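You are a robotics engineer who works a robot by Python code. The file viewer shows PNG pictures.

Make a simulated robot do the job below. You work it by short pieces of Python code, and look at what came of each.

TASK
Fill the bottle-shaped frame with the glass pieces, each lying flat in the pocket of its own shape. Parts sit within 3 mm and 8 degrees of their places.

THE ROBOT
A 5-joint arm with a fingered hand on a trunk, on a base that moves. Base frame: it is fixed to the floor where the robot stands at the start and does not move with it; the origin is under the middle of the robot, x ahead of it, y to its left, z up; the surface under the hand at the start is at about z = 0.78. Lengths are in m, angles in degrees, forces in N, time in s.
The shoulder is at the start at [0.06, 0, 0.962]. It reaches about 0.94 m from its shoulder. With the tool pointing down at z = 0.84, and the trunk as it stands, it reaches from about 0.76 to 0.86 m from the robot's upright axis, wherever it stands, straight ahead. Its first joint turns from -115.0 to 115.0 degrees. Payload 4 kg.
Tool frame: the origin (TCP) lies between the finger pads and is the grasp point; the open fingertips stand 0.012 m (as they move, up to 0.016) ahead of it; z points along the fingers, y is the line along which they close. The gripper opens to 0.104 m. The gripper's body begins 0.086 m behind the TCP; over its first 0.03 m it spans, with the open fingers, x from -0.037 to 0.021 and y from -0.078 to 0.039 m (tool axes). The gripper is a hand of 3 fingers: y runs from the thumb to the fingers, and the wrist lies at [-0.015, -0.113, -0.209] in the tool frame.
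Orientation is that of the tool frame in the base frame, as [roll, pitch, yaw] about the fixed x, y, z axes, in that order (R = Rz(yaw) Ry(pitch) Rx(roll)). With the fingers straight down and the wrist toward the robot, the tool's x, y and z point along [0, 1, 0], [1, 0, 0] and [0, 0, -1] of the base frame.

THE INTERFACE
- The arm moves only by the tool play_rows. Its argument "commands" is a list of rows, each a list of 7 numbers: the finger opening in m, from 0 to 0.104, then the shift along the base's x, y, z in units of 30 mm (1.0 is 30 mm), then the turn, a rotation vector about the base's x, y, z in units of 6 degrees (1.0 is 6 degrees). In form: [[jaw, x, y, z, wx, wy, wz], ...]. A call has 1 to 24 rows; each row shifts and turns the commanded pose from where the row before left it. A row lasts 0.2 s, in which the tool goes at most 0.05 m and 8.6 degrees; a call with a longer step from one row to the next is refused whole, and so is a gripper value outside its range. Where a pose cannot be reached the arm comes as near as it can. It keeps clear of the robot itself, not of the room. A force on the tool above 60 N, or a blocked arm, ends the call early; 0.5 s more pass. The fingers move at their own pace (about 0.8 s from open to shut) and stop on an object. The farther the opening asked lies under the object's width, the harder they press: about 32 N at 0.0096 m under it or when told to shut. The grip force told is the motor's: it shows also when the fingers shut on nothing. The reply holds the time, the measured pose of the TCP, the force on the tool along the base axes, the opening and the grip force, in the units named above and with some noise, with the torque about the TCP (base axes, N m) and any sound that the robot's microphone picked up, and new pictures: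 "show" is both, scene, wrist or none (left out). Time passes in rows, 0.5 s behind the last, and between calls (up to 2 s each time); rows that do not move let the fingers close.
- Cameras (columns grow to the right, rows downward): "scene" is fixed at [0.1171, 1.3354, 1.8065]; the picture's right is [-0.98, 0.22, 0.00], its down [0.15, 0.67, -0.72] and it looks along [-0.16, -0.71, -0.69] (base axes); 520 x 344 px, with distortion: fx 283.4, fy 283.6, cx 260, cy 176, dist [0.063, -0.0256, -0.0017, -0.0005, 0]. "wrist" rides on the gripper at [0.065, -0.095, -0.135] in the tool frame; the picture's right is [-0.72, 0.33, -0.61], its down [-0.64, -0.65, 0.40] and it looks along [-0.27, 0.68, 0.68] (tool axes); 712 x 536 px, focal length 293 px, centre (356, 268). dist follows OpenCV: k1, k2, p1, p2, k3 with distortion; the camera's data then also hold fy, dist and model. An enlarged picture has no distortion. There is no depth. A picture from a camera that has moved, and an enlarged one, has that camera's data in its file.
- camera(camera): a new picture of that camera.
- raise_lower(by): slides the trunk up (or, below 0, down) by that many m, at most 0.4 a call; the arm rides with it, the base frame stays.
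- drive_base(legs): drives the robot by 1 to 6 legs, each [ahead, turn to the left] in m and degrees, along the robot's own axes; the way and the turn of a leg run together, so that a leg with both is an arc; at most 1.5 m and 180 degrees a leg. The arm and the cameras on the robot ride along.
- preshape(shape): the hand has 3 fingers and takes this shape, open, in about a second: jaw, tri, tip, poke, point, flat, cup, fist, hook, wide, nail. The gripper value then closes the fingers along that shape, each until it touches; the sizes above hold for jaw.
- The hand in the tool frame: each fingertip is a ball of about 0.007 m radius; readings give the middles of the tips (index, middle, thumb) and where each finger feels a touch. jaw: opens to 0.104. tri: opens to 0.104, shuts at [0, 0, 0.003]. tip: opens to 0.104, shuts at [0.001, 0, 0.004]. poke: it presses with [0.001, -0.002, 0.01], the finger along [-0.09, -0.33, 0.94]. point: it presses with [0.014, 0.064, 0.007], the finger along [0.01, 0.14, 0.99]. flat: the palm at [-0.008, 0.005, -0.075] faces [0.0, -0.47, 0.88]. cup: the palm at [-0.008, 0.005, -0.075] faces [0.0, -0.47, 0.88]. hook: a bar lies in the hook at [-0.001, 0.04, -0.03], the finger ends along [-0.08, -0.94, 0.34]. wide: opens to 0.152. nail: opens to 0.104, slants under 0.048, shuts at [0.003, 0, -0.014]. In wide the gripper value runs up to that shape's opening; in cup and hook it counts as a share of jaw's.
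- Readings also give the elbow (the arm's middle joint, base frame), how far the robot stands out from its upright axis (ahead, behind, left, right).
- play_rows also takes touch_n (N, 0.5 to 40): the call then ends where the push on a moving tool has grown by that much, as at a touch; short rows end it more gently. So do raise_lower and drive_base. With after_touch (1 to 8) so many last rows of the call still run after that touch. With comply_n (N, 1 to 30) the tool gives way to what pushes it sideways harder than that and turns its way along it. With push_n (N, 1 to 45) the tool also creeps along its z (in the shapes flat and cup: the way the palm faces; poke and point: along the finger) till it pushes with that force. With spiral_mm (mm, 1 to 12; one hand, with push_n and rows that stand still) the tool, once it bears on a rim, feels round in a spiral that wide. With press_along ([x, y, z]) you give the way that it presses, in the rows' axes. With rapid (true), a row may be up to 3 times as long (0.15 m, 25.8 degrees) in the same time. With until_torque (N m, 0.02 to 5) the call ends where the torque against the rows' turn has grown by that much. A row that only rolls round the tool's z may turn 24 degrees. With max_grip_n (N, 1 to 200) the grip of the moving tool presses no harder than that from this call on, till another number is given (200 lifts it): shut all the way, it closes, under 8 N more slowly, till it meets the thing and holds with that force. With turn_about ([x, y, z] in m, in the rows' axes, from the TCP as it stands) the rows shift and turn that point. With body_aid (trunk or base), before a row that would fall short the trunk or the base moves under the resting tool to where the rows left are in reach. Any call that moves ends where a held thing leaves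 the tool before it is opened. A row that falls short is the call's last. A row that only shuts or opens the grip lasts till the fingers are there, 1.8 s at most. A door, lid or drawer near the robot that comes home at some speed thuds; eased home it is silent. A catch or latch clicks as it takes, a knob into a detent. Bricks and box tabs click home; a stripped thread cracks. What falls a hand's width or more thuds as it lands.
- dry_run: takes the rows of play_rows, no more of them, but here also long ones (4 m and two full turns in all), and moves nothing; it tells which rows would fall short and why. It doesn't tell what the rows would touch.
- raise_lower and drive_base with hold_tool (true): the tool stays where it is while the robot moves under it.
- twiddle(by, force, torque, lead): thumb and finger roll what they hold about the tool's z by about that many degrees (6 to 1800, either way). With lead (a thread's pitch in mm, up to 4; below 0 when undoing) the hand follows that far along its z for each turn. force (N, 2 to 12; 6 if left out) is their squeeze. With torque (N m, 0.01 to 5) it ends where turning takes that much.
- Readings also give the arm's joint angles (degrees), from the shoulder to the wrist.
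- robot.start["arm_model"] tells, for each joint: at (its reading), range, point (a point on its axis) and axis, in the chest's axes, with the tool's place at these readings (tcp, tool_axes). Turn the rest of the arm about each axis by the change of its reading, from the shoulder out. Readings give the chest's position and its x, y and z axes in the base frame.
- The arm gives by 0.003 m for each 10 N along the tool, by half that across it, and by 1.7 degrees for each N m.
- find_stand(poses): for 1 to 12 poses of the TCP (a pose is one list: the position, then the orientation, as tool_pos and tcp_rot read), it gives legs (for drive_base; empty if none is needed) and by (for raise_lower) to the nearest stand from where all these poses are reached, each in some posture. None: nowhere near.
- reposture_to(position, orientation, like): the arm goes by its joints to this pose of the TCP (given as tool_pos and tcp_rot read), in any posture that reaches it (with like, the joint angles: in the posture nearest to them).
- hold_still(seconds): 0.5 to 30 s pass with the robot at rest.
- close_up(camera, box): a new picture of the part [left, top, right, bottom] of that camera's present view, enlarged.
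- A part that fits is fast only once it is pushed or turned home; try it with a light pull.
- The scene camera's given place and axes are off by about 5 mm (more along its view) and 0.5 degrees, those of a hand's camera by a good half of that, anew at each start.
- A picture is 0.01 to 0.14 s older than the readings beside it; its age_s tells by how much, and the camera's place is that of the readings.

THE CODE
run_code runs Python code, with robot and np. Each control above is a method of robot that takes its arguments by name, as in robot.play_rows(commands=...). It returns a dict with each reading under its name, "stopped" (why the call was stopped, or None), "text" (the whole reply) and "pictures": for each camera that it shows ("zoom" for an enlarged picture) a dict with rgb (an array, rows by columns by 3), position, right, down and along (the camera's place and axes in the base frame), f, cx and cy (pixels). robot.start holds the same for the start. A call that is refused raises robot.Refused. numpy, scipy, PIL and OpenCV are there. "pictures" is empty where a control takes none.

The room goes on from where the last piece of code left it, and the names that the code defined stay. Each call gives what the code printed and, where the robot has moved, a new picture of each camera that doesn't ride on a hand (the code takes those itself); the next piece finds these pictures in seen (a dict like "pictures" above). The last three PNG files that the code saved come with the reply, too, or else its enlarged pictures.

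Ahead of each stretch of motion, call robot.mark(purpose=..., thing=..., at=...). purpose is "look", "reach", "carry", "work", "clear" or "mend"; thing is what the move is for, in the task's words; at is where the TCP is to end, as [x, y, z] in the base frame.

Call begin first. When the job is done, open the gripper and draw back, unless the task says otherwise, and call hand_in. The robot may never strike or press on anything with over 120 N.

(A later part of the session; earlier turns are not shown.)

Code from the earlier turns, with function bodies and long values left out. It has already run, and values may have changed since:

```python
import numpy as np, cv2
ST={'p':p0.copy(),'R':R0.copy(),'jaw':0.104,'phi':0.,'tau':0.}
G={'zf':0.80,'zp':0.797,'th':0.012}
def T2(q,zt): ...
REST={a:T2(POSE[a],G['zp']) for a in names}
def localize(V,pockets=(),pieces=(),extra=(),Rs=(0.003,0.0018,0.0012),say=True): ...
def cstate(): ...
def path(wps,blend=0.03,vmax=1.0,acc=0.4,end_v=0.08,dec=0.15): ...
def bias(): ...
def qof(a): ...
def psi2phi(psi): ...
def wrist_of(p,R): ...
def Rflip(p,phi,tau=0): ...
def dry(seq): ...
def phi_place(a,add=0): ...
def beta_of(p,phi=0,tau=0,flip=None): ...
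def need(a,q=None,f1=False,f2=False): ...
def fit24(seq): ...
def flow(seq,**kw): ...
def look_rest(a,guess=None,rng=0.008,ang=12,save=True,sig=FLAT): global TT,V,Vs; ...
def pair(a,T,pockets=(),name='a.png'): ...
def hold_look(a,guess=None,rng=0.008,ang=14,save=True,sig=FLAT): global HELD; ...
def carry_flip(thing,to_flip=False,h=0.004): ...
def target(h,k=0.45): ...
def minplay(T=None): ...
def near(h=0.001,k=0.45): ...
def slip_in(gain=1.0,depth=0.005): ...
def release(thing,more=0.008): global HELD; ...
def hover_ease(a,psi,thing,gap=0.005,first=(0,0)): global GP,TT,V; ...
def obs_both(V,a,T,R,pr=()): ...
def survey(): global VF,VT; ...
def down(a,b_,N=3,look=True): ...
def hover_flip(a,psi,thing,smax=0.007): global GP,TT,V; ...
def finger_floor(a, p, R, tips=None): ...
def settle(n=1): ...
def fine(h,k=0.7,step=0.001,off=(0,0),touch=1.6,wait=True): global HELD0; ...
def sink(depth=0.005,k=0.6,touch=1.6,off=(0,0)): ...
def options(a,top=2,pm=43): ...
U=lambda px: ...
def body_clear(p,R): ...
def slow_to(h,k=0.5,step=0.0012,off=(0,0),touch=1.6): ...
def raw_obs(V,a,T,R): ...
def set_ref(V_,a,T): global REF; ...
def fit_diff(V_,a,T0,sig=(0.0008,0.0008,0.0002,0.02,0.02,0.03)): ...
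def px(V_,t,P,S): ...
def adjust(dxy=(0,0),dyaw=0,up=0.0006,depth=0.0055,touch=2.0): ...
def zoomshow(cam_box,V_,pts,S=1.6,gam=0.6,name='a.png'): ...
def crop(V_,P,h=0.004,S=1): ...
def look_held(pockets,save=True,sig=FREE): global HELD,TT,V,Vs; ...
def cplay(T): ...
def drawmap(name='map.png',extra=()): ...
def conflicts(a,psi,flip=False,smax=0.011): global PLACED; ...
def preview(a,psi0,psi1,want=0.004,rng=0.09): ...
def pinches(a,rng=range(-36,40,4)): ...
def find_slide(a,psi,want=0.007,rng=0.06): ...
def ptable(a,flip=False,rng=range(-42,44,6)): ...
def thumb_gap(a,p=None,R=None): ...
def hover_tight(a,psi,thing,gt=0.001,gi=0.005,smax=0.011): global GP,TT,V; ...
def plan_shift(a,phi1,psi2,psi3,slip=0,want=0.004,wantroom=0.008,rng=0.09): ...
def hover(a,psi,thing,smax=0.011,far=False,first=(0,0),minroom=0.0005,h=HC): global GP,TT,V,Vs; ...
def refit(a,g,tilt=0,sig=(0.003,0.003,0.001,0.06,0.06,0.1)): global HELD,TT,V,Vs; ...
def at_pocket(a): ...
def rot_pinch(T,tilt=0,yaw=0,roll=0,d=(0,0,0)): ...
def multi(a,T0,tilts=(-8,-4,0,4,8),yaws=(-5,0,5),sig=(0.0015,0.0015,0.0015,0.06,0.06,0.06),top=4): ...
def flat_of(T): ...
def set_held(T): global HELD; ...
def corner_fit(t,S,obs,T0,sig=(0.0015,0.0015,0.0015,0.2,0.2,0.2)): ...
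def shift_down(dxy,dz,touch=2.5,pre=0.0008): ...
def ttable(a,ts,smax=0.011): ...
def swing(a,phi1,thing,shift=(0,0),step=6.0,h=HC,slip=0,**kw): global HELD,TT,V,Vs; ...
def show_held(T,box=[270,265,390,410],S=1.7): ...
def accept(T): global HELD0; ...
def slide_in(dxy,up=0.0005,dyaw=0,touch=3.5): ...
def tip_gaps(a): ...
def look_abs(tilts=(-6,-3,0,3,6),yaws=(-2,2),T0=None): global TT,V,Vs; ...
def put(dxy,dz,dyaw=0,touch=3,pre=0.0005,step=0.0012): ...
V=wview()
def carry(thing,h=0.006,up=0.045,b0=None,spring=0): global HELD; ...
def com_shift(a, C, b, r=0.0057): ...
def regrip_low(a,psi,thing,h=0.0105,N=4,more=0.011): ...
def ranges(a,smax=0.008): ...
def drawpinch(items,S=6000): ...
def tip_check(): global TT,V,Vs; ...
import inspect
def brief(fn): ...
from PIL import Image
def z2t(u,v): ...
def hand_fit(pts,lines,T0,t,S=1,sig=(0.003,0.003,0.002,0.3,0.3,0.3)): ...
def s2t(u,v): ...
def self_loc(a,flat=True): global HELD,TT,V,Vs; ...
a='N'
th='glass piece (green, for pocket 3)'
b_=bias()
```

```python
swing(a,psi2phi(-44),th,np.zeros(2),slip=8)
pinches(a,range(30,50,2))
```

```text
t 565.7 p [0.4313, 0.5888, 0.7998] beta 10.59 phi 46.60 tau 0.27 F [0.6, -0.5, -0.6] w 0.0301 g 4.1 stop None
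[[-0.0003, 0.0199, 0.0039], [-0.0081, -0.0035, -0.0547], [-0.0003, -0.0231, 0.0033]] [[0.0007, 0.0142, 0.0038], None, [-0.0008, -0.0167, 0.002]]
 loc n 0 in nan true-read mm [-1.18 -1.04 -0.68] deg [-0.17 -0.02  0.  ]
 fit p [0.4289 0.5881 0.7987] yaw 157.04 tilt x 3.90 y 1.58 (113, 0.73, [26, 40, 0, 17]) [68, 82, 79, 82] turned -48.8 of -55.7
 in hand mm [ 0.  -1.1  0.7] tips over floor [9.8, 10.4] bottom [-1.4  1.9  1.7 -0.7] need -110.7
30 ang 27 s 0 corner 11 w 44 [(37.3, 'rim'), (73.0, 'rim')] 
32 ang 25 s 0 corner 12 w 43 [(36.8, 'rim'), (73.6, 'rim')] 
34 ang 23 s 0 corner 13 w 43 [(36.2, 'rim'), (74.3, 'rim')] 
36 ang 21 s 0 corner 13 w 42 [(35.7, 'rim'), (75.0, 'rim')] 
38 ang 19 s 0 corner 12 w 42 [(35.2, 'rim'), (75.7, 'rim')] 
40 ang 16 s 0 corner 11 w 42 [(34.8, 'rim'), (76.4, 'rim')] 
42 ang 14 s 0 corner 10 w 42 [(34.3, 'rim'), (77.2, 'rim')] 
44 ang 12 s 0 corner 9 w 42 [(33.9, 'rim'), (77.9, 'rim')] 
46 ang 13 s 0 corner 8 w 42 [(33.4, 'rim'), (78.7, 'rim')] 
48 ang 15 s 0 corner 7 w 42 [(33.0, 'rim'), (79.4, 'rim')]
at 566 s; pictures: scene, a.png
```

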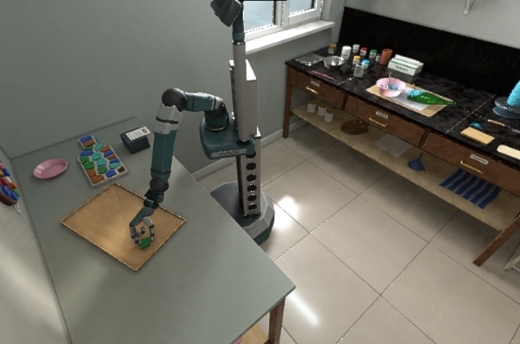

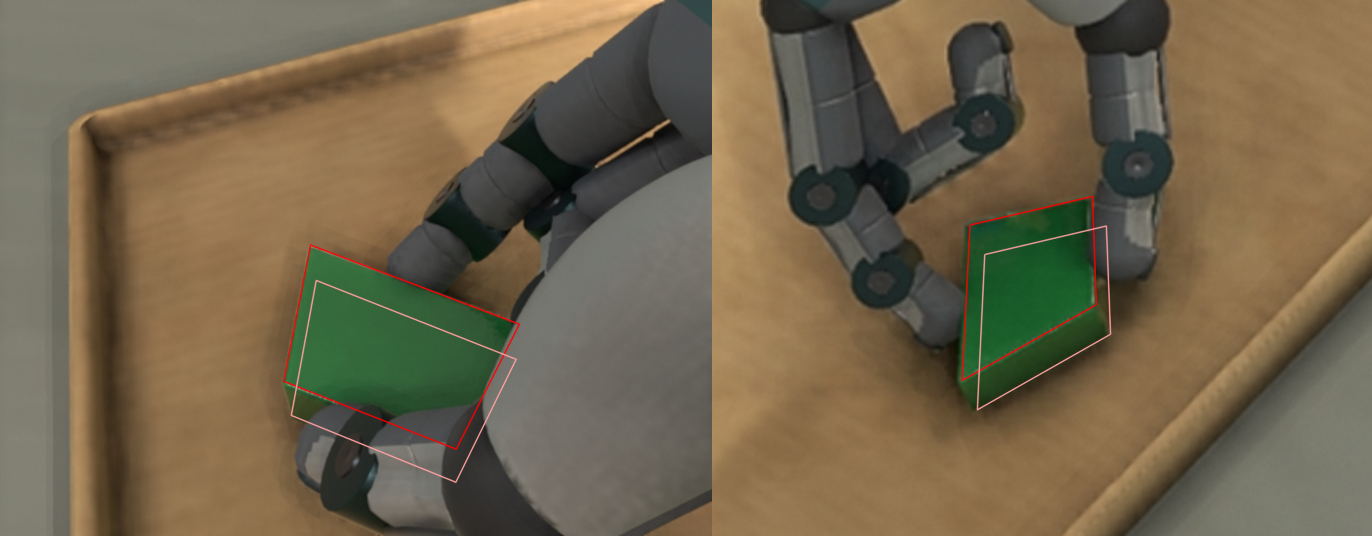

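```python
b_=hover(a,40,th,h=0.0098)
TT=localize(V,pieces=[a],Rs=(0.005,0.004,0.003,0.0018,0.0012)); b_=bias(); print(b_.round(4)); pair(a,REST[a]); tip_gaps(a)
```

```text
N pinch phi -39.2 w 0.0417 ang 16 s 0.000 open 0.0557 slack 0.0278 [(34.8, 'rim'), (76.4, 'rim')]
t 571.2 p [0.4255, 0.5871, 0.8158] beta 99.45 phi -39.20 tau -0.31 F [0.5, -0.1, -0.6] w 0.0546 g 0.1 stop None
 loc n 0 in nan true-read mm [-0.69  0.44 -0.82] deg [ 0.03 -0.07  0.04]
 bias [1.70e-03 2.00e-04 6.00e-04 5.59e-02 3.26e-01]
 fit N p [0.4295 0.5896 0.7983] yaw 158.89 tilt x -0.00 y 0.00 (40, 0.97, [29, 5, 0, 5])
 now ang 18 s 0.000 w 0.0419 need -112.5 moved [0.5 1.5 1.8]
 loc n 0 in nan true-read mm [-0.69  0.44 -0.82] deg [ 0.03 -0.07  0.04]
[1.70e-03 2.00e-04 6.00e-04 5.59e-02 3.26e-01]
['index: piece 13.5, rim 39.4', 'thumb: piece 16.2, rim 94.3']
at 571 s; pictures: scene, a.png
```

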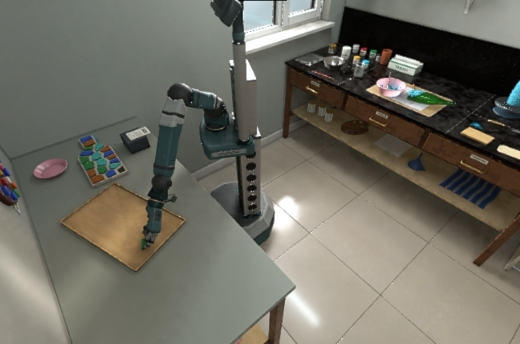

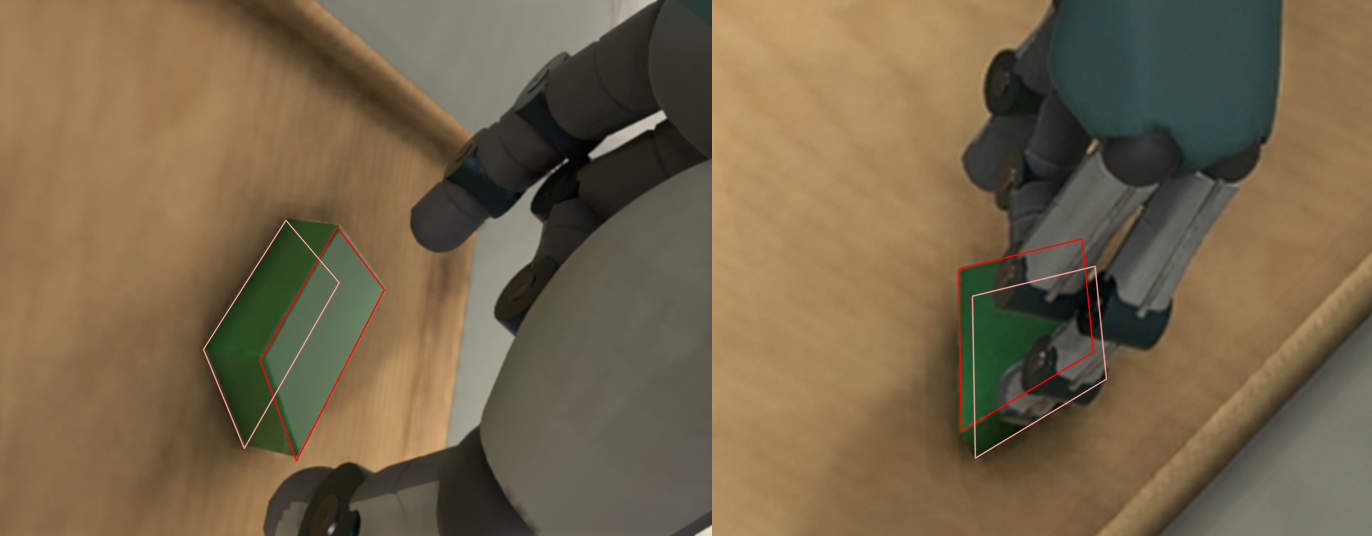

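```python
q_before=qof(a).copy()
down(a,b_,N=4)
print(qof(a)-q_before)
```

```text
t 572.4 p [0.4282, 0.5896, 0.799] beta 99.33 phi -39.20 tau -0.15 F [1.0, -0.3, -0.5] w 0.0546 g 0.2 stop None
t 573.7 p [0.428, 0.5895, 0.7991] beta 99.35 phi -39.20 tau -0.31 F [0.6, -0.2, -0.6] w 0.0409 g 4.3 stop None
[[0.0005, 0.0262, 0.0048], [-0.009, -0.0038, -0.0513], [0.0002, -0.0276, 0.0029]] [[-0.0009, 0.0212, 0.0044], None, [0.0, -0.0218, 0.0035]]
 loc n 0 in nan true-read mm [-0.49  0.62 -1.46] deg [-0.04 -0.03  0.17]
 fit N p [0.4298 0.5879 0.7983] yaw 157.87 tilt x 0.00 y -0.00 (40, 0.95, [29, 3, 0, 6])
  score 0.39
 in hand mm [-1.9 -2.5  0.7] tips over floor [7.4, 8.8] need -111.6 bias [ 0.0005 -0.0005  0.0018  0.0034  0.2607]
[ 3.15090498e-04 -1.67540991e-03 -1.01975065e+00]
at 574 s; pictures: scene, a.png
```

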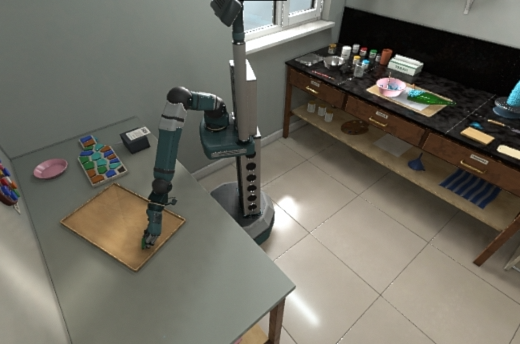

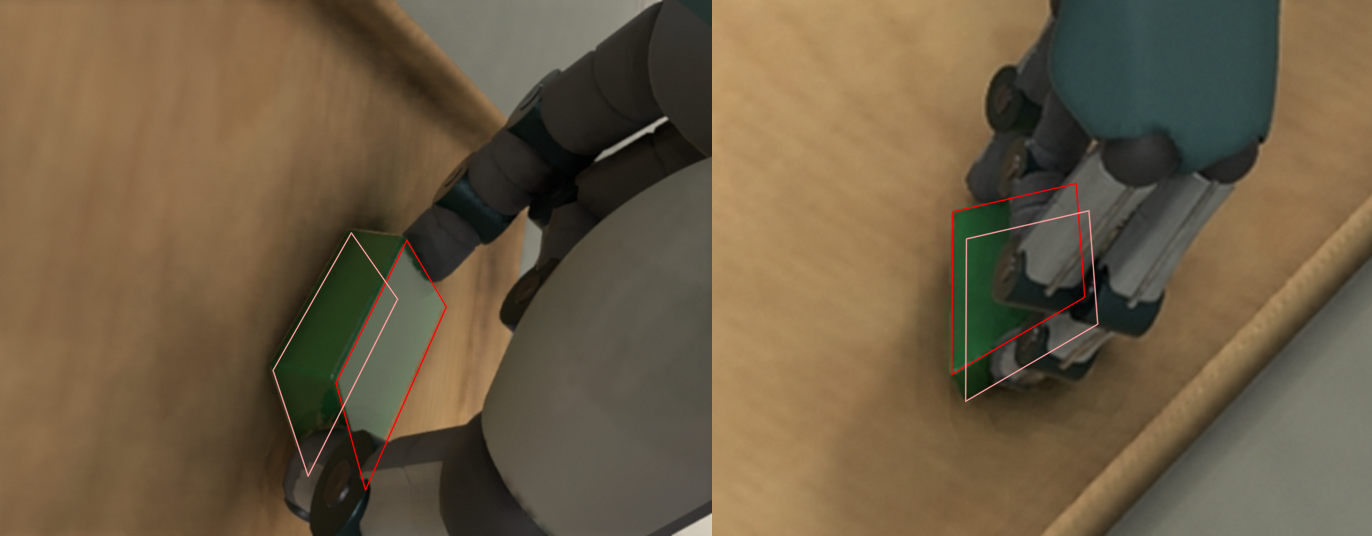

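```python
print(plan_shift(a,psi2phi(-44),42,10,slip=3,want=0.012,wantroom=0.015))
swing(a,psi2phi(-44),th,np.zeros(2),slip=3,dz=0.0002)
pinches(a,range(24,50,2))
```

```text
slide mm [0. 0.] (np.float64(0.0373), [(35.4, 'rim'), (69.6, 'rim')], np.float64(0.0382), 'next ang 4', 'need then -25')
[8.32667268e-17 8.32667268e-17]
t 578.6 p [0.4327, 0.5872, 0.7985] beta 10.52 phi 46.60 tau 0.21 F [0.1, 0.1, 1.0] w 0.0398 g 4.5 stop None
[[0.0005, 0.0262, 0.0048], [-0.0089, -0.0033, -0.0552], [-0.0005, -0.0265, 0.0032]] [[-0.0008, 0.0201, 0.0032], None, [-0.0005, -0.0216, 0.0019]]
 loc n 0 in nan true-read mm [-1.38 -0.88 -1.31] deg [-0.13 -0.02 -0.11]
 fit p [0.43   0.585  0.7971] yaw 70.18 tilt x -0.45 y 0.29 (104, 0.87, [29, 22, 39, 0]) [90, 45, 48, 61] turned -87.7 of -88.8
 in hand mm [-0.8 -1.6 -0.7] tips over floor [7.8, 8.4] bottom [-1.  -1.3 -1.4 -1.2] need -24.0
24 ang 16 s 0 corner 8 w 32 [(46.0, 'rim'), (69.8, 'rim')] []
26 ang 14 s 0 corner 9 w 32 [(45.3, 'rim'), (70.3, 'rim')] []
28 ang 12 s 0 corner 10 w 31 [(44.7, 'rim'), (70.8, 'rim')] []
30 ang 10 s 0 corner 11 w 31 [(44.0, 'rim'), (71.3, 'rim')] []
32 ang 8 s 0 corner 11 w 31 [(43.3, 'rim'), (71.8, 'rim')] []
34 ang 6 s 0 corner 12 w 31 [(42.7, 'rim'), (72.2, 'rim')] []
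36 ang 3 s 0 corner 13 w 31 [(42.0, 'rim'), (72.7, 'rim')] []
38 ang 1 s 0 corner 14 w 31 [(41.4, 'rim'), (73.2, 'rim')] []
40 ang 4 s 0 corner 15 w 31 [(40.8, 'rim'), (73.7, 'rim')] []
42 ang 6 s 0 corner 16 w 31 [(40.2, 'rim'), (74.2, 'rim')] []
44 ang 8 s 0 corner 17 w 31 [(39.6, 'rim'), (74.7, 'rim')] []
46 ang 10 s 0 corner 17 w 31 [(39.0, 'rim'), (75.3, 'rim')] []
48 ang 12 s 0 corner 17 w 31 [(38.4, 'rim'), (75.8, 'rim')] []
at 579 s; pictures: scene, a.png
```

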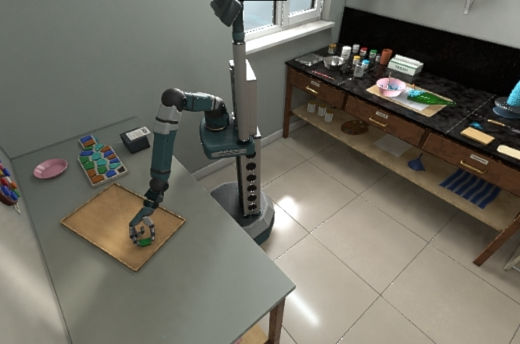

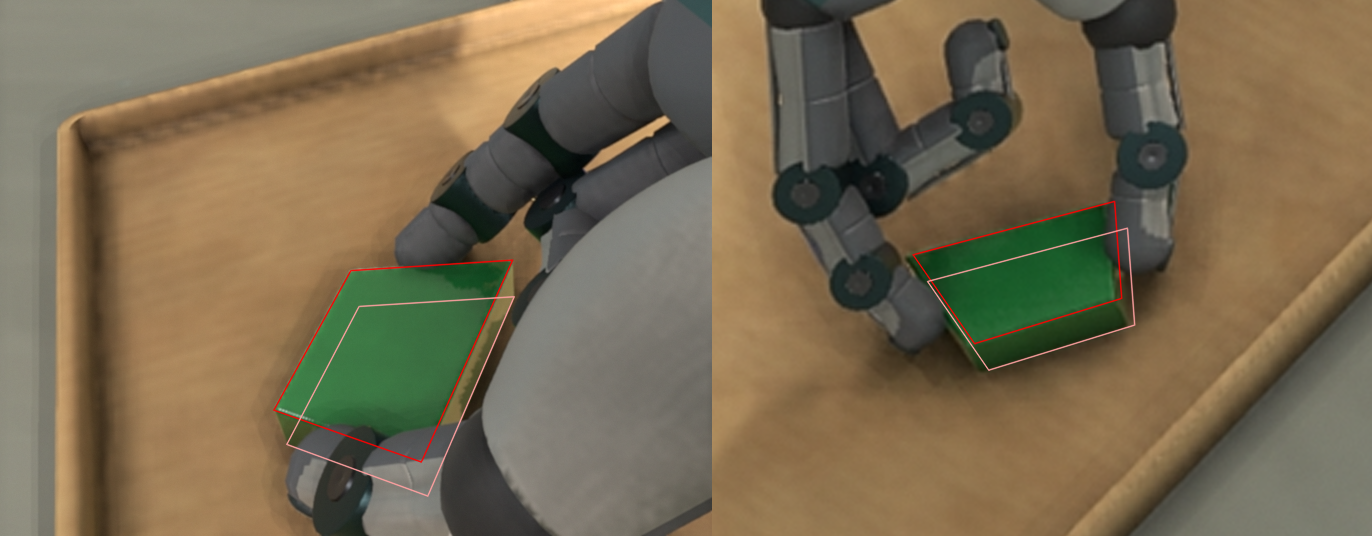

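```python
REST[a]=T2(qof(a)+[0.0012,0.001,0],G['zp']); self_loc(a)
b_=hover(a,36,th,h=0.0108)
print(qof(a))
```

```text
fit N p [0.4308 0.586  0.7983] yaw 70.25 tilt x -0.00 y 0.00 (65, 0.94, [29, 12, 20, 0])
 loc n 40 in 0.97 true-read mm [-0.36  0.13 -0.04] deg [-0.09 -0.06 -0.11]
in hand [-0.8 -1.8 -0.7] tips [np.float64(9.1), np.float64(9.6)] need -24.1 [-0.0007 -0.0006  0.0009  0.1969 -0.1667]
N pinch phi -33.2 w 0.0307 ang 3 s 0.000 open 0.0447 slack 0.0350 [(42.0, 'rim'), (72.7, 'rim')]
t 583.9 p [0.4286, 0.5861, 0.8161] beta 95.02 phi -33.30 tau -0.33 F [1.2, 0.7, -0.4] w 0.0445 g 0.1 stop None
 loc n 0 in nan true-read mm [-0.51  1.37 -0.03] deg [-0.03 -0.05  0.12]
 bias [ 0.0004 -0.      0.0008  0.1471  0.3011]
 fit N p [0.4307 0.5861 0.7983] yaw 69.67 tilt x -0.00 y 0.00 (39, 0.87, [10, 18, 6, 0])
 now ang 3 s 0.000 w 0.0307 need -23.5 moved [-0.1  0.1 -0.6]
[ 0.43065818  0.58612316 69.66925138]
at 584 s; pictures: scene, a.png
```

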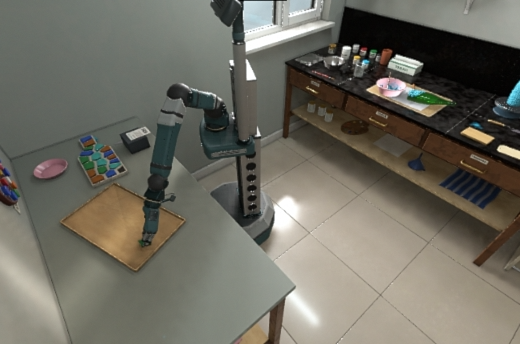

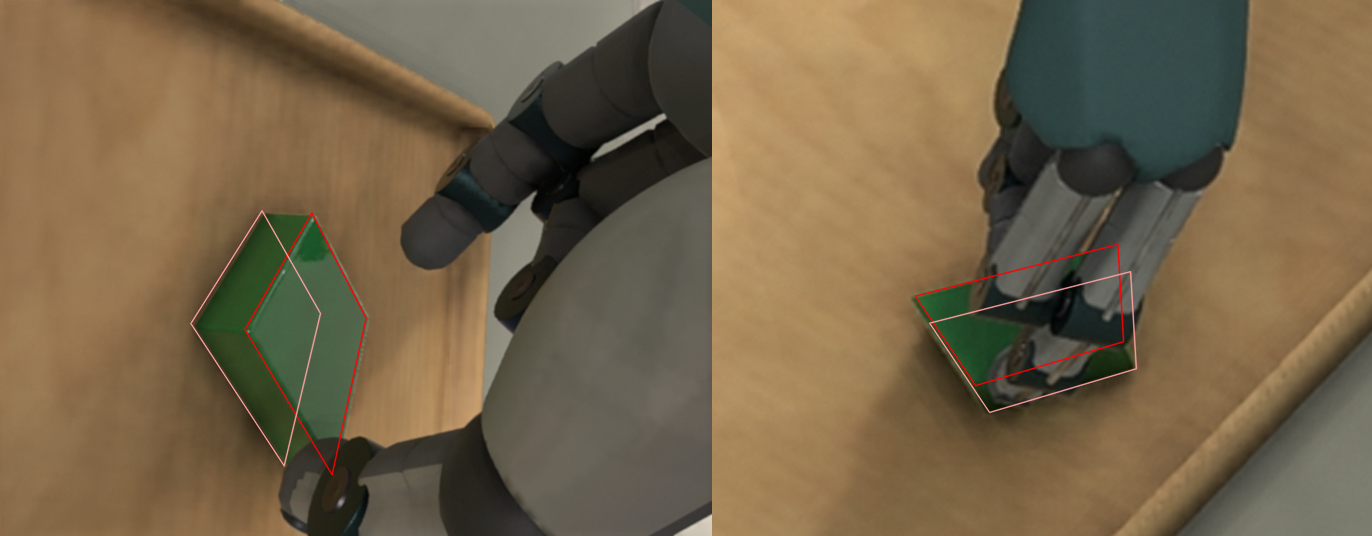

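```python
b_[2]=0.0016
down(a,b_,N=4)
pe=phi_place(a); print('pe',pe)
```

```text
t 585.2 p [0.4296, 0.5861, 0.8011] beta 94.92 phi -33.30 tau -0.33 F [0.8, -0.8, -1.0] w 0.0445 g 0.0 stop None
t 586.7 p [0.4295, 0.5865, 0.8008] beta 94.92 phi -33.30 tau -0.33 F [-0.6, -0.3, 0.6] w 0.0236 g 4.5 stop None
[[0.0003, 0.0199, 0.0045], [-0.0076, -0.0048, -0.0526], [0.0005, -0.022, 0.0026]] [[-0.0015, 0.0147, 0.005], None, [0.0001, -0.0155, 0.0031]]
 loc n 0 in nan true-read mm [-1.52  1.03 -0.5 ] deg [0.06 0.07 0.15]
 fit N p [0.4315 0.5842 0.7983] yaw 68.78 tilt x -0.00 y 0.00 (33, 0.94, [13, 18, 0, 0])
  score 0.42
 in hand mm [-1.6 -3.6  3.4] tips over floor [10.2, 11.3] need -22.8 bias [0.0006 0.     0.001  0.0397 0.4021]
pe -11.068820794752874
at 587 s; pictures: scene, a.png
```

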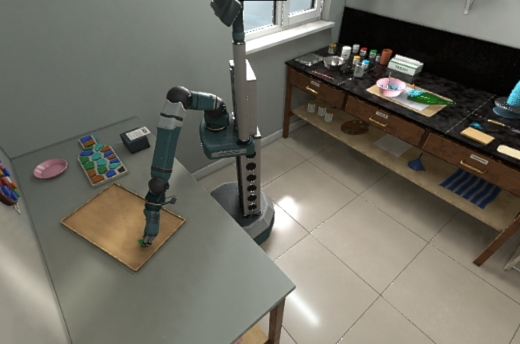

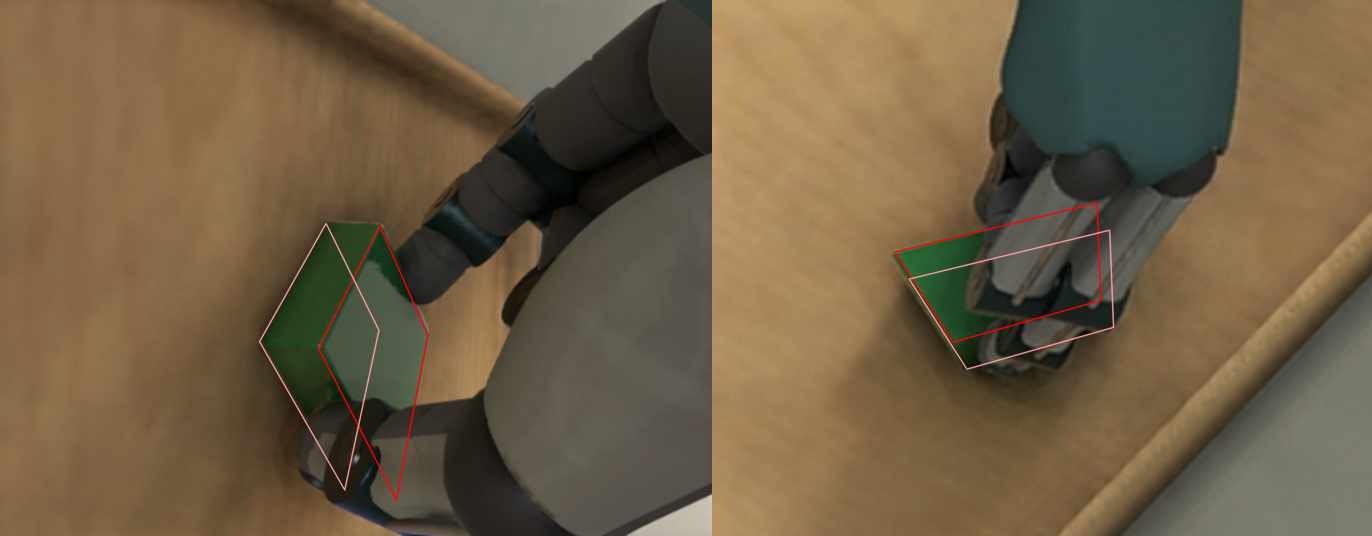

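```python
swing(a,pe+7.5,th,np.zeros(2),dz=-0.0004,slip=1)
at_pocket(a)
```

```text
t 589.2 p [0.4305, 0.5869, 0.8005] beta 61.51 phi -3.70 tau -0.20 F [-0.3, -0.3, 0.5] w 0.0261 g 3.8 stop None
[[0.0002, 0.0206, 0.0034], [-0.0081, -0.005, -0.0538], [-0.0009, -0.0219, 0.0029]] [[-0.0009, 0.0146, 0.0045], None, [-0.0011, -0.016, 0.0035]]
 loc n 0 in nan true-read mm [-0.18  0.06  0.25] deg [ 0.09  0.09 -0.02]
 fit p [0.431  0.5831 0.7985] yaw 37.45 tilt x -0.17 y 1.11 (94, 0.87, [33, 9, 22, 18]) [81, 82, 81, 81] turned -31.3 of -33.4
 in hand mm [-2.3 -3.1  2.4] tips over floor [11.1, 11.5] bottom [ 0.7 -0.1 -0.3  0.3] need 8.5
at pocket [ 0.5772  0.1136  0.8153 -9.6609 -0.9145] [0.1 4.5 3.2 0. ] [(4.0, 'F'), (4.0, 'frame')]
at 589 s; pictures: scene, a.png
```

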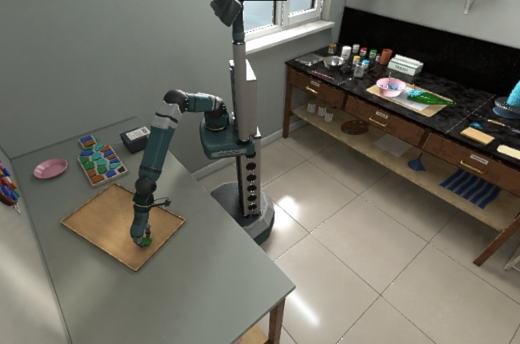

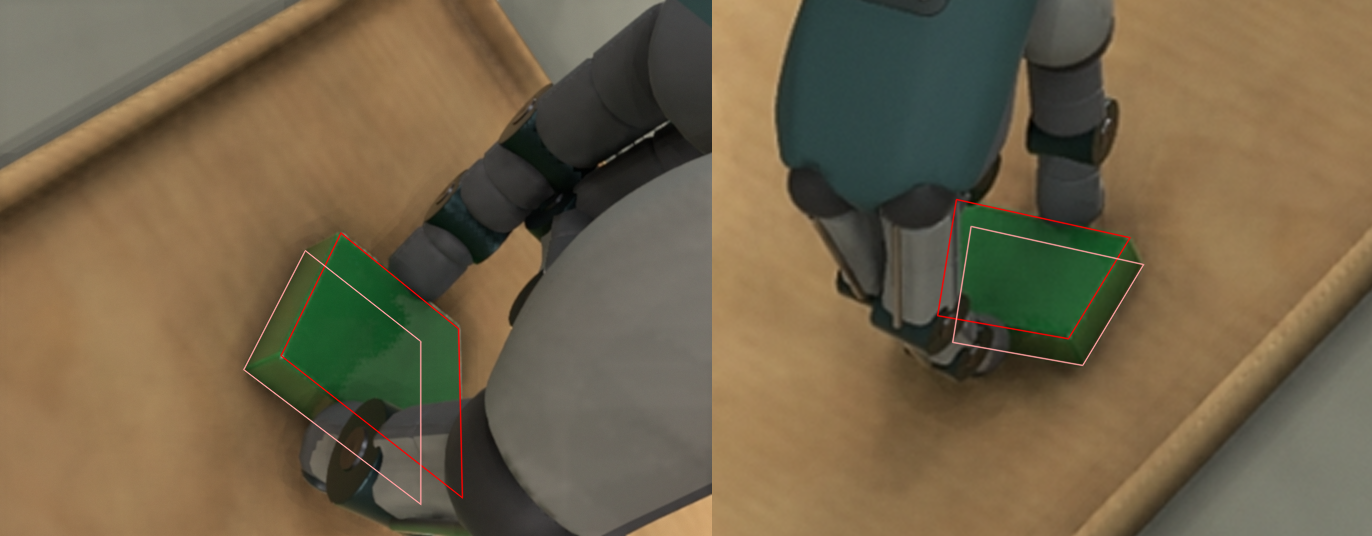

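```python
T=carry(th,h=0.007,spring=6,b0=[0.0,0.0008,0.0006,0.2,0.25])
```

```text
at pocket phi -9.6 tau -0.9 tilt 0.8 {'box': 0.111, 'wall': 0.427, 'floor': 0.027} [(2.7, 'F'), (2.7, 'frame')]
t 593.1 p [0.5761, 0.1117, 0.8211] beta 23.82 phi -9.60 tau -0.69 F [0.4, 0.0, -0.9] w 0.0262 g 4.2 stop None
 settled by [0.  0.1 0.1] [[0.0002, 0.0206, 0.0034], [-0.0081, -0.005, -0.0538], [-0.0009, -0.0219, 0.0029]] [[-0.001, 0.0148, 0.0045], None, [-0.0001, -0.0166, 0.0032]]
 loc n 110 in 0.99 true-read mm [ 0.5  -0.77 -0.24] deg [ 0.06 -0.02  0.07]
134 6 -2 (162, 0.83, [31, 22, 18, 64])
 err mm [-1.01 -1.06] yaw -0.61 play [-0.6  1.2  2.2  1.2] bottom over rim [8.7 5.  6.3 8.9]
134 0 -2 (161, 0.83, [31, 20, 18, 64])
 err mm [-1.02 -1.07] yaw -0.62 play [-0.6  1.2  2.2  1.2] bottom over rim [8.7 5.  6.3 8.9]
134 3 -2 (161, 0.83, [31, 21, 18, 64])
 err mm [-1.02 -1.07] yaw -0.62 play [-0.6  1.2  2.2  1.2] bottom over rim [8.7 5.  6.3 8.9]
 moved in hand mm [ 0.1  0.2 -0.2] deg [-0.4  3.5  0.6]
 flat: err mm [-1.12 -0.76] yaw -0.61 play [-0.6  1.2  2.1  1.1] bottom over rim [5. 5. 5. 5.]
 corners (play to its two walls, height): [([-0.1, 1.2], 8.7), ([-0.6, 1.6], 5.0), ([1.2, 2.5], 6.3), ([1.5, 2.2], 8.9)]
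 ref [(3, np.float64(-0.01195472007580531), 28), (2, np.float64(0.0), 33), (3, np.float64(-0.0), 26), (1, np.float64(0.0), 15), (0, np.float64(-0.01195472007580531), 13)]
 bias [0.0009 0.0026 0.0007 0.1025 0.077 ] fingers may sink [(10.3, 'F'), (9.7, 'frame')]
at 594 s; pictures: scene, b.png, a.png
```

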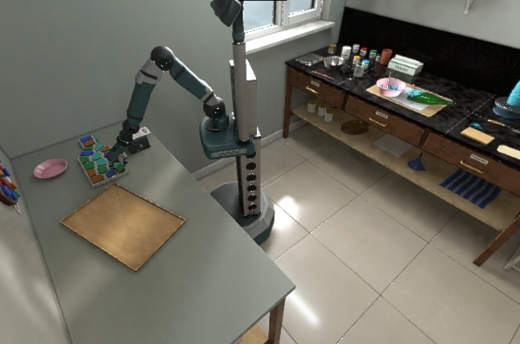

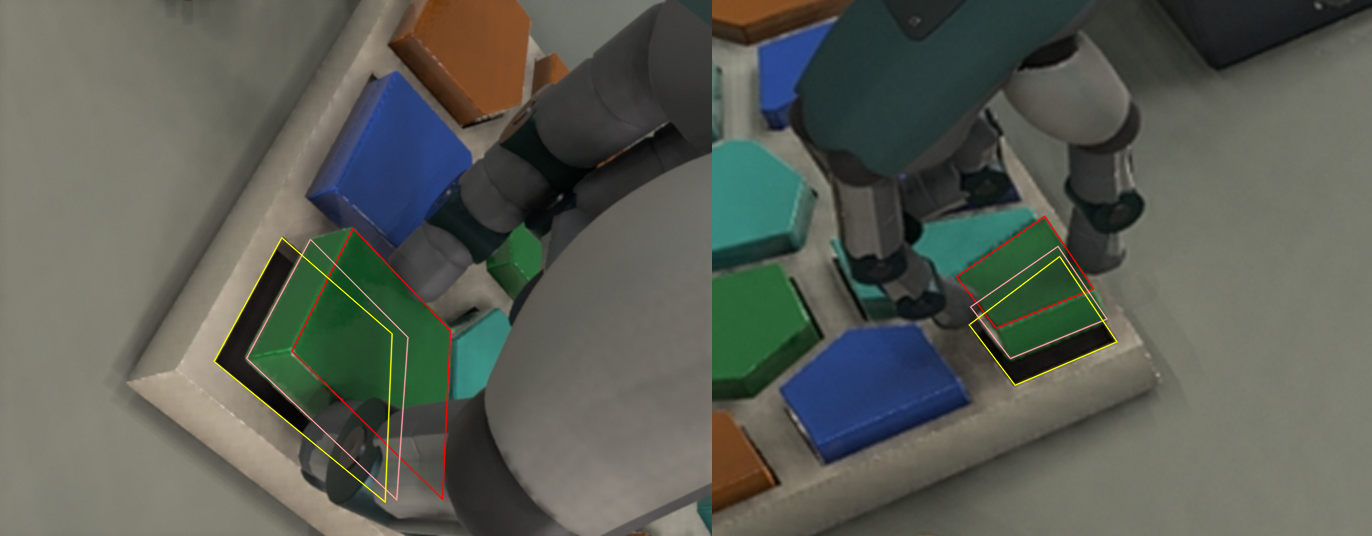

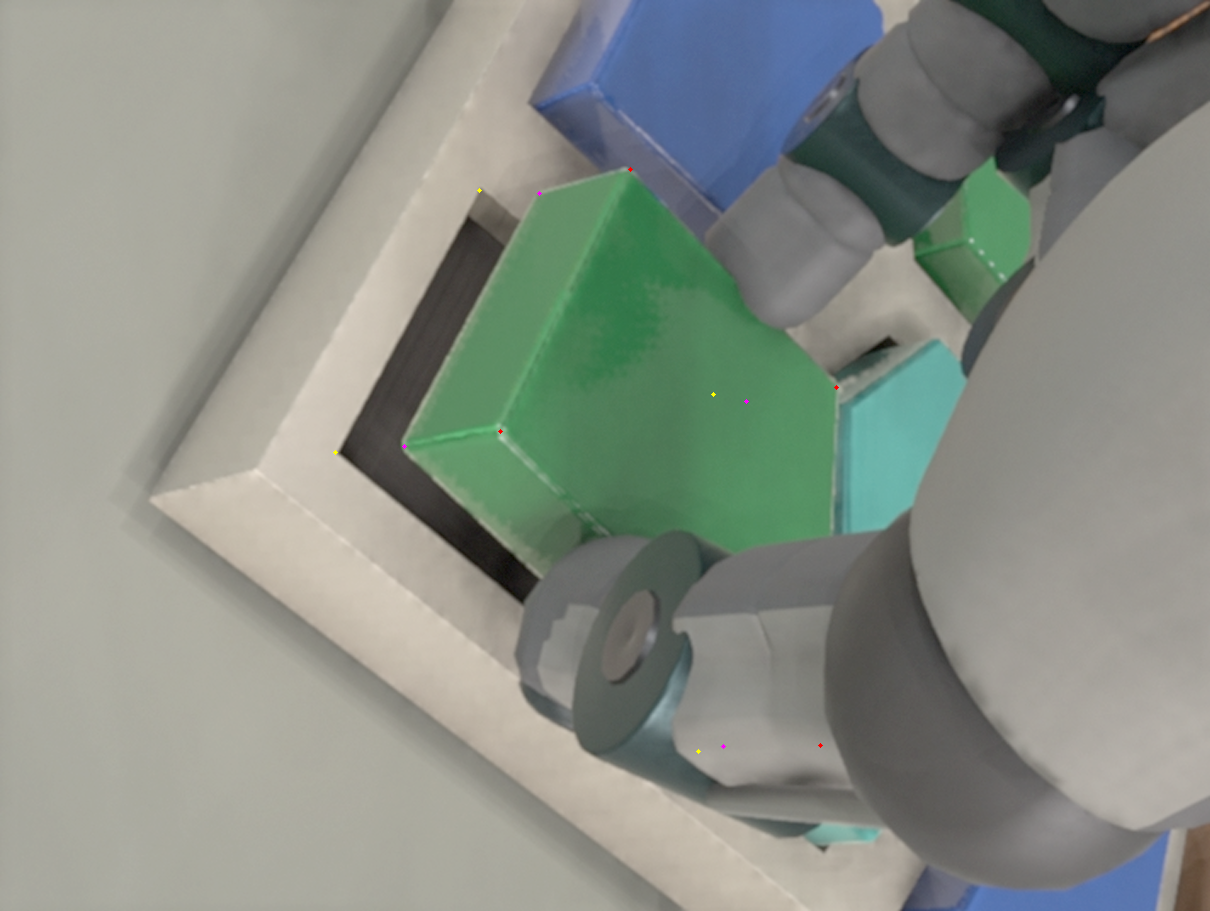

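```python
T=put(np.array([0.0010,0.0007]),0.004,0.8,touch=2.5)
```

```text
t 595.0 p [0.5792, 0.1114, 0.8164] beta 24.56 phi -10.20 tau -0.89 F [0.0, -0.2, -0.6] w 0.0262 g 4.2 stop None
[[-0.0013, 0.015, 0.0041], None, [-0.0002, -0.0158, 0.0032]]
 settled by [ 0.   0.  -0.3] [[0.0002, 0.0206, 0.0034], [-0.0081, -0.005, -0.0538], [-0.0009, -0.0219, 0.0029]] [[-0.0006, 0.0155, 0.0032], None, [0.0001, -0.0158, 0.0032]]
 loc n 108 in 0.97 true-read mm [-0.2   0.96  0.58] deg [ 0.06 -0.04  0.03]
 edges (no., z, n, mm since pick): [(3, np.float64(-0.01195472007580531), 17, 0.31), (2, np.float64(0.0), 18, -0.01), (3, np.float64(-0.0), 15, -0.0), (1, np.float64(0.0), 9, -0.0), (0, np.float64(-0.01195472007580531), 8, 0.69)] in 0.87
 since pick: mm [ 0.14 -0.32 -0.04] deg [-1.3  0.4 -0.2]
 err mm [1.3  0.29] yaw 0.60 play [ 2.2  0.2 -0.6  1. ] bottom over rim [4.  0.5 2.5 5. ]
 flat: err mm [1.29 0.63] yaw 0.60 play [ 2.2  0.2 -0.6  0.8] bottom over rim [0.5 0.5 0.5 0.5]
 corners (play to its two walls, height): [([1.3, 2.2], 4.0), ([0.2, 2.7], 0.5), ([-0.6, 0.5], 2.5), ([-0.1, 1.0], 5.0)]
 bias [-0.0006  0.0021  0.0009  0.1686  0.2833] fingers may sink [(4.0, 'F'), (5.4, 'frame')] [0.14, 0.23, -0.1]
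at 596 s; pictures: scene, a.png
```

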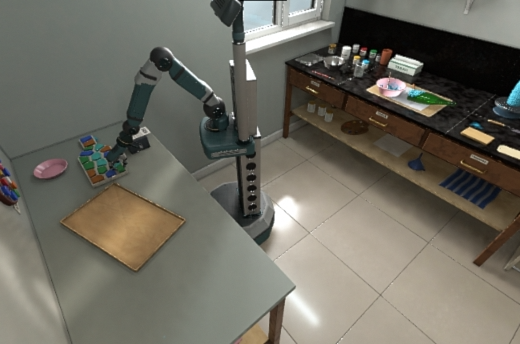

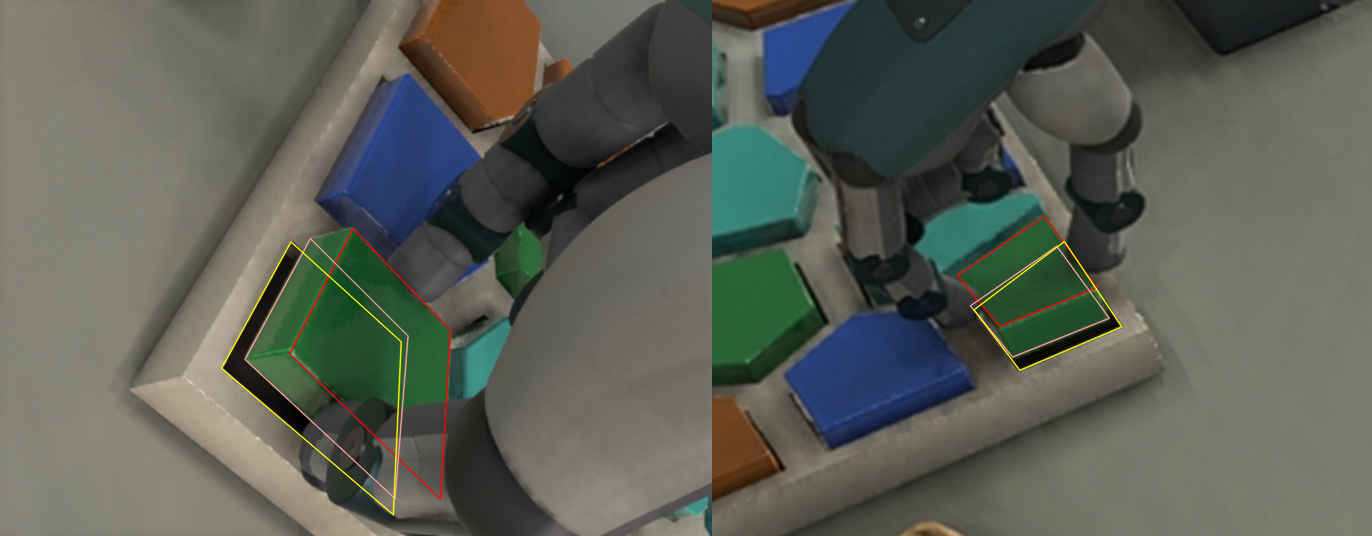

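```python
T=put(np.array([-0.0010,-0.0003]),0.0045,-0.3,touch=2.5,step=0.001,pre=0.0)
```

```text
t 597.4 p [0.577, 0.1124, 0.8121] beta 24.56 phi -10.20 tau -0.89 F [-0.3, -0.2, -1.0] w 0.0261 g 4.1 stop None
[[-0.0007, 0.0155, 0.0037], None, [-0.0001, -0.0162, 0.0034]]
 settled by [ 0.   0.1 -0.3] [[0.0002, 0.0206, 0.0034], [-0.0081, -0.005, -0.0538], [-0.0009, -0.0219, 0.0029]] [[-0.0012, 0.0155, 0.0034], None, [-0.0001, -0.016, 0.0031]]
 loc n 89 in 0.94 true-read mm [ 1.01 -0.51 -0.17] deg [0.07 0.01 0.02]
 edges (no., z, n, mm since pick): [(2, np.float64(0.0), 18, -0.02), (3, np.float64(-0.0), 15, 0.01), (1, np.float64(0.0), 9, 0.12)] in 0.88
 since pick: mm [-0.05  0.01 -0.05] deg [ 0.4 -0.3  0.1]
 err mm [ 0.5  -0.31] yaw -0.15 play [1.3 0.6 0.6 1.3] bottom over rim [-0.8 -3.8 -2.9 -0.7]
 flat: err mm [ 0.41 -0.08] yaw -0.15 play [1.3 0.6 0.6 1.2] bottom over rim [-3.8 -3.8 -3.8 -3.8]
 corners (play to its two walls, height): [([1.3, 1.4], -0.8), ([0.7, 1.3], -3.8), ([0.6, 0.7], -2.9), ([0.6, 1.4], -0.7)]
 bias [-0.0006  0.0021  0.0015  0.3461  0.2461] fingers may sink [(0.3, 'F'), (0.4, 'frame')] [0.32, -0.48, -0.72]
at 598 s; pictures: scene, a.png
```

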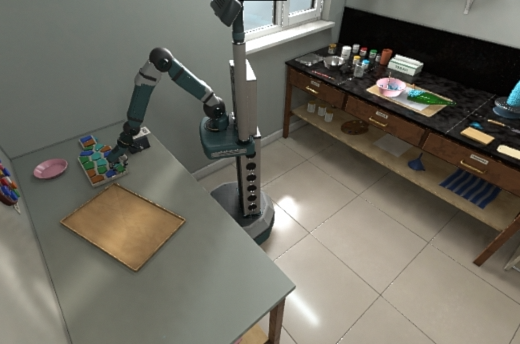

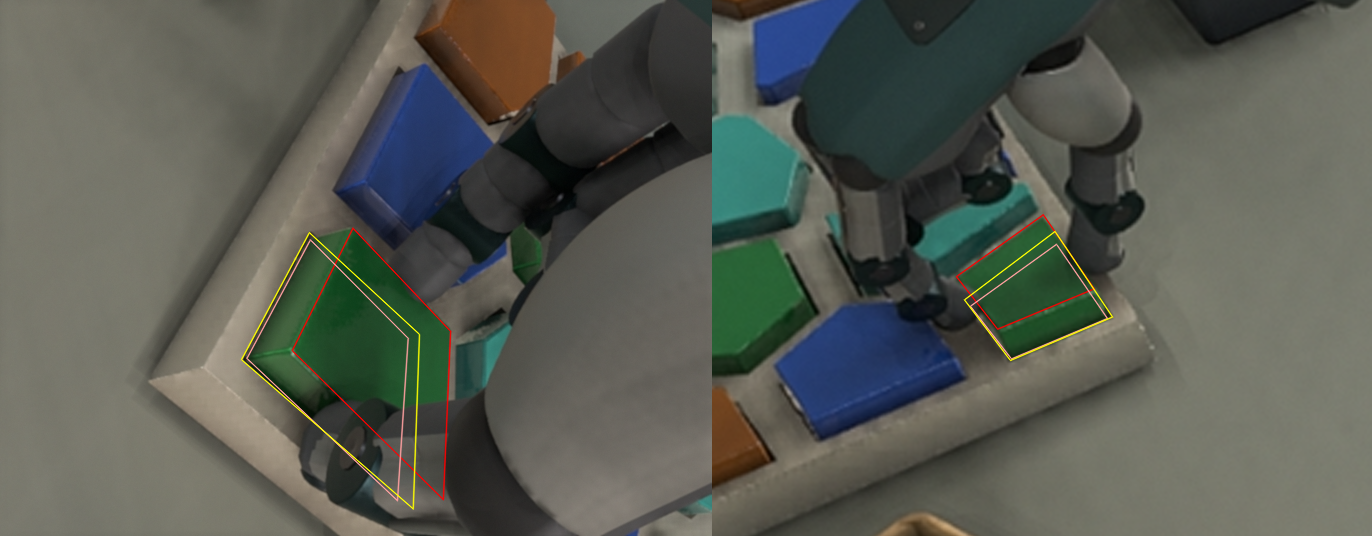

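```python
release(th,more=0.0085)
```

```text
t 599.0 p [0.5766, 0.1123, 0.8118] beta 24.56 phi -10.20 tau -0.89 F [-1.8, -0.6, 0.9] w 0.0332 g 0.1 stop None
[[0.0032, 0.0299, 0.0053], None, None]
 loc n 85 in 0.95 true-read mm [ 1.13 -0.6  -0.39] deg [0.06 0.03 0.  ]
 seat N 90 d mm [ 0.2 -0.4] yaw 0.1 top over rim [8.6 8.  7.9 8.3] (115, 0.9, [37, 28, 18, 21])
 seat N 180 d mm [ 0.2 -0.4] yaw 0.2 top over rim [8.6 8.1 7.9 8.3] (117, 0.88, [35, 28, 19, 21])
 seat N None d mm [ 0.1 -0.1] yaw -0.1 top over rim [7.2 8.3 8.3 7.5] (114, 0.9, [31, 28, 19, 25])
at 599 s; pictures: scene, a.png
```

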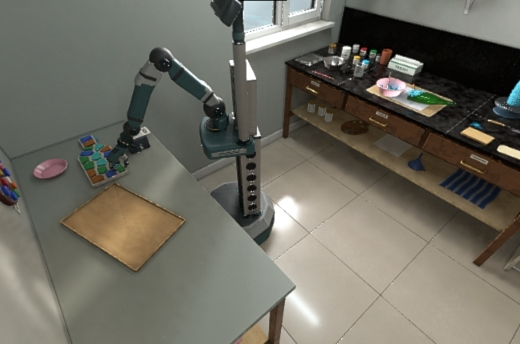

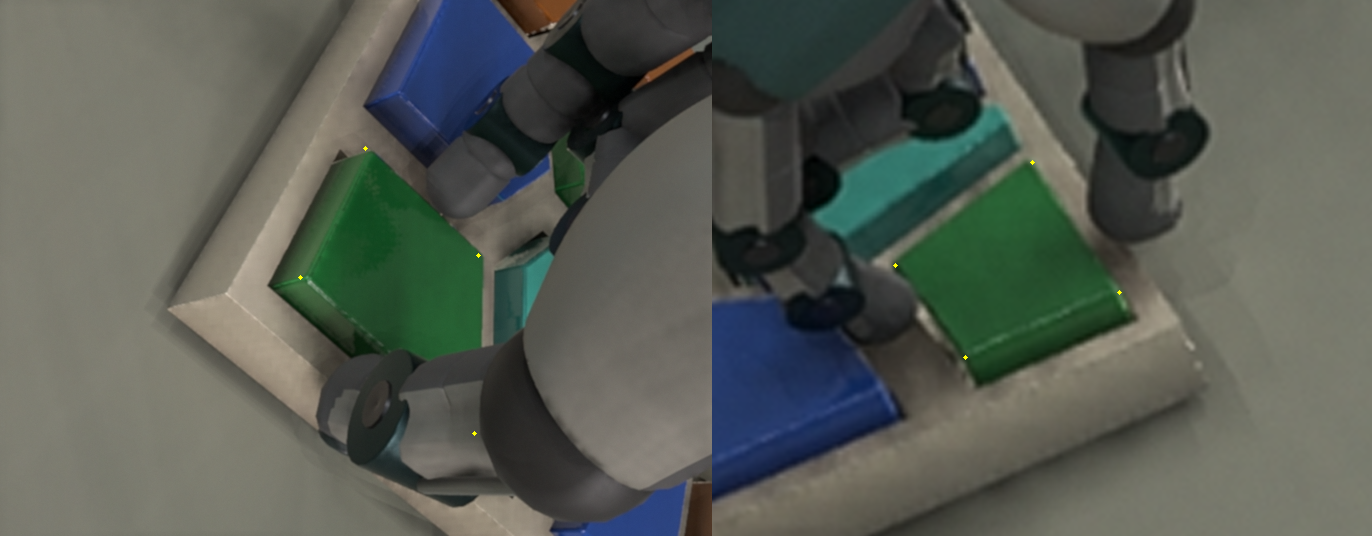

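```python
brief(flow); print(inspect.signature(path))
c0=cstate(); o0=ST['jaw']
wp=[(c0[0]-0.002,c0[1]-0.001,c0[2]+0.05,c0[3],c0[4],o0),(0.525,0.10,0.93,c0[3],0,0.09)]
seq=path(wp,blend=[0.025],end_v=0.05,dec=0.12)
print(len(seq),dry(seq))
```

```text
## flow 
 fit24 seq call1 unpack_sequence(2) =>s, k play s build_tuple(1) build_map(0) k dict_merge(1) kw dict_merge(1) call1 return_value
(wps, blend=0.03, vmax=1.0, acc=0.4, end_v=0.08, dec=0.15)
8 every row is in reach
at 599 s; pictures: scene
```

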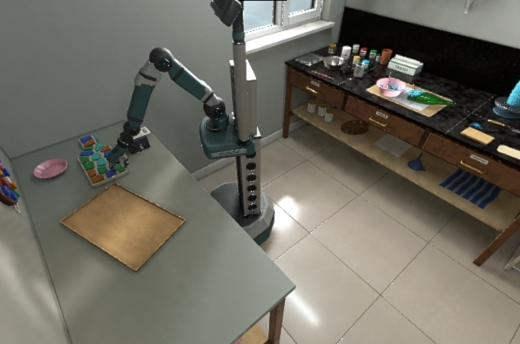

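```python
print([round(float(s[2]),4) if len(s)>2 and np.ndim(s[2])==0 else None for s in seq])
robot.mark(purpose="clear", thing="bottle-shaped frame", at=[0.525,0.10,0.93])
r=flow(seq)
survey()
z=robot.close_up(camera='scene',box=[62,125,142,195])
im=Image.fromarray(z['pictures']['zoom']['rgb']); im.resize((im.width*3,im.height*3),Image.LANCZOS).save('b.png')
w=robot.camera(camera='wrist'); im=Image.fromarray(w['pictures']['wrist']['rgb']); im.resize((im.width*2,im.height*2),Image.LANCZOS).save('c.png')
```

```text
[0.0346, 0.0346, 0.09, 0.09, 0.09, 0.09, 0.09, 0.09]
t 601.0 p [0.5243, 0.0993, 0.93] beta 24.22 phi -9.80 tau -0.10 F [-1.1, 0.1, -0.2] w 0.0878 g 0.0 stop None
survey: doubtful [] frame edges 408 median off mm 0.22
at 601 s; pictures: scene, b.png, c.png
```

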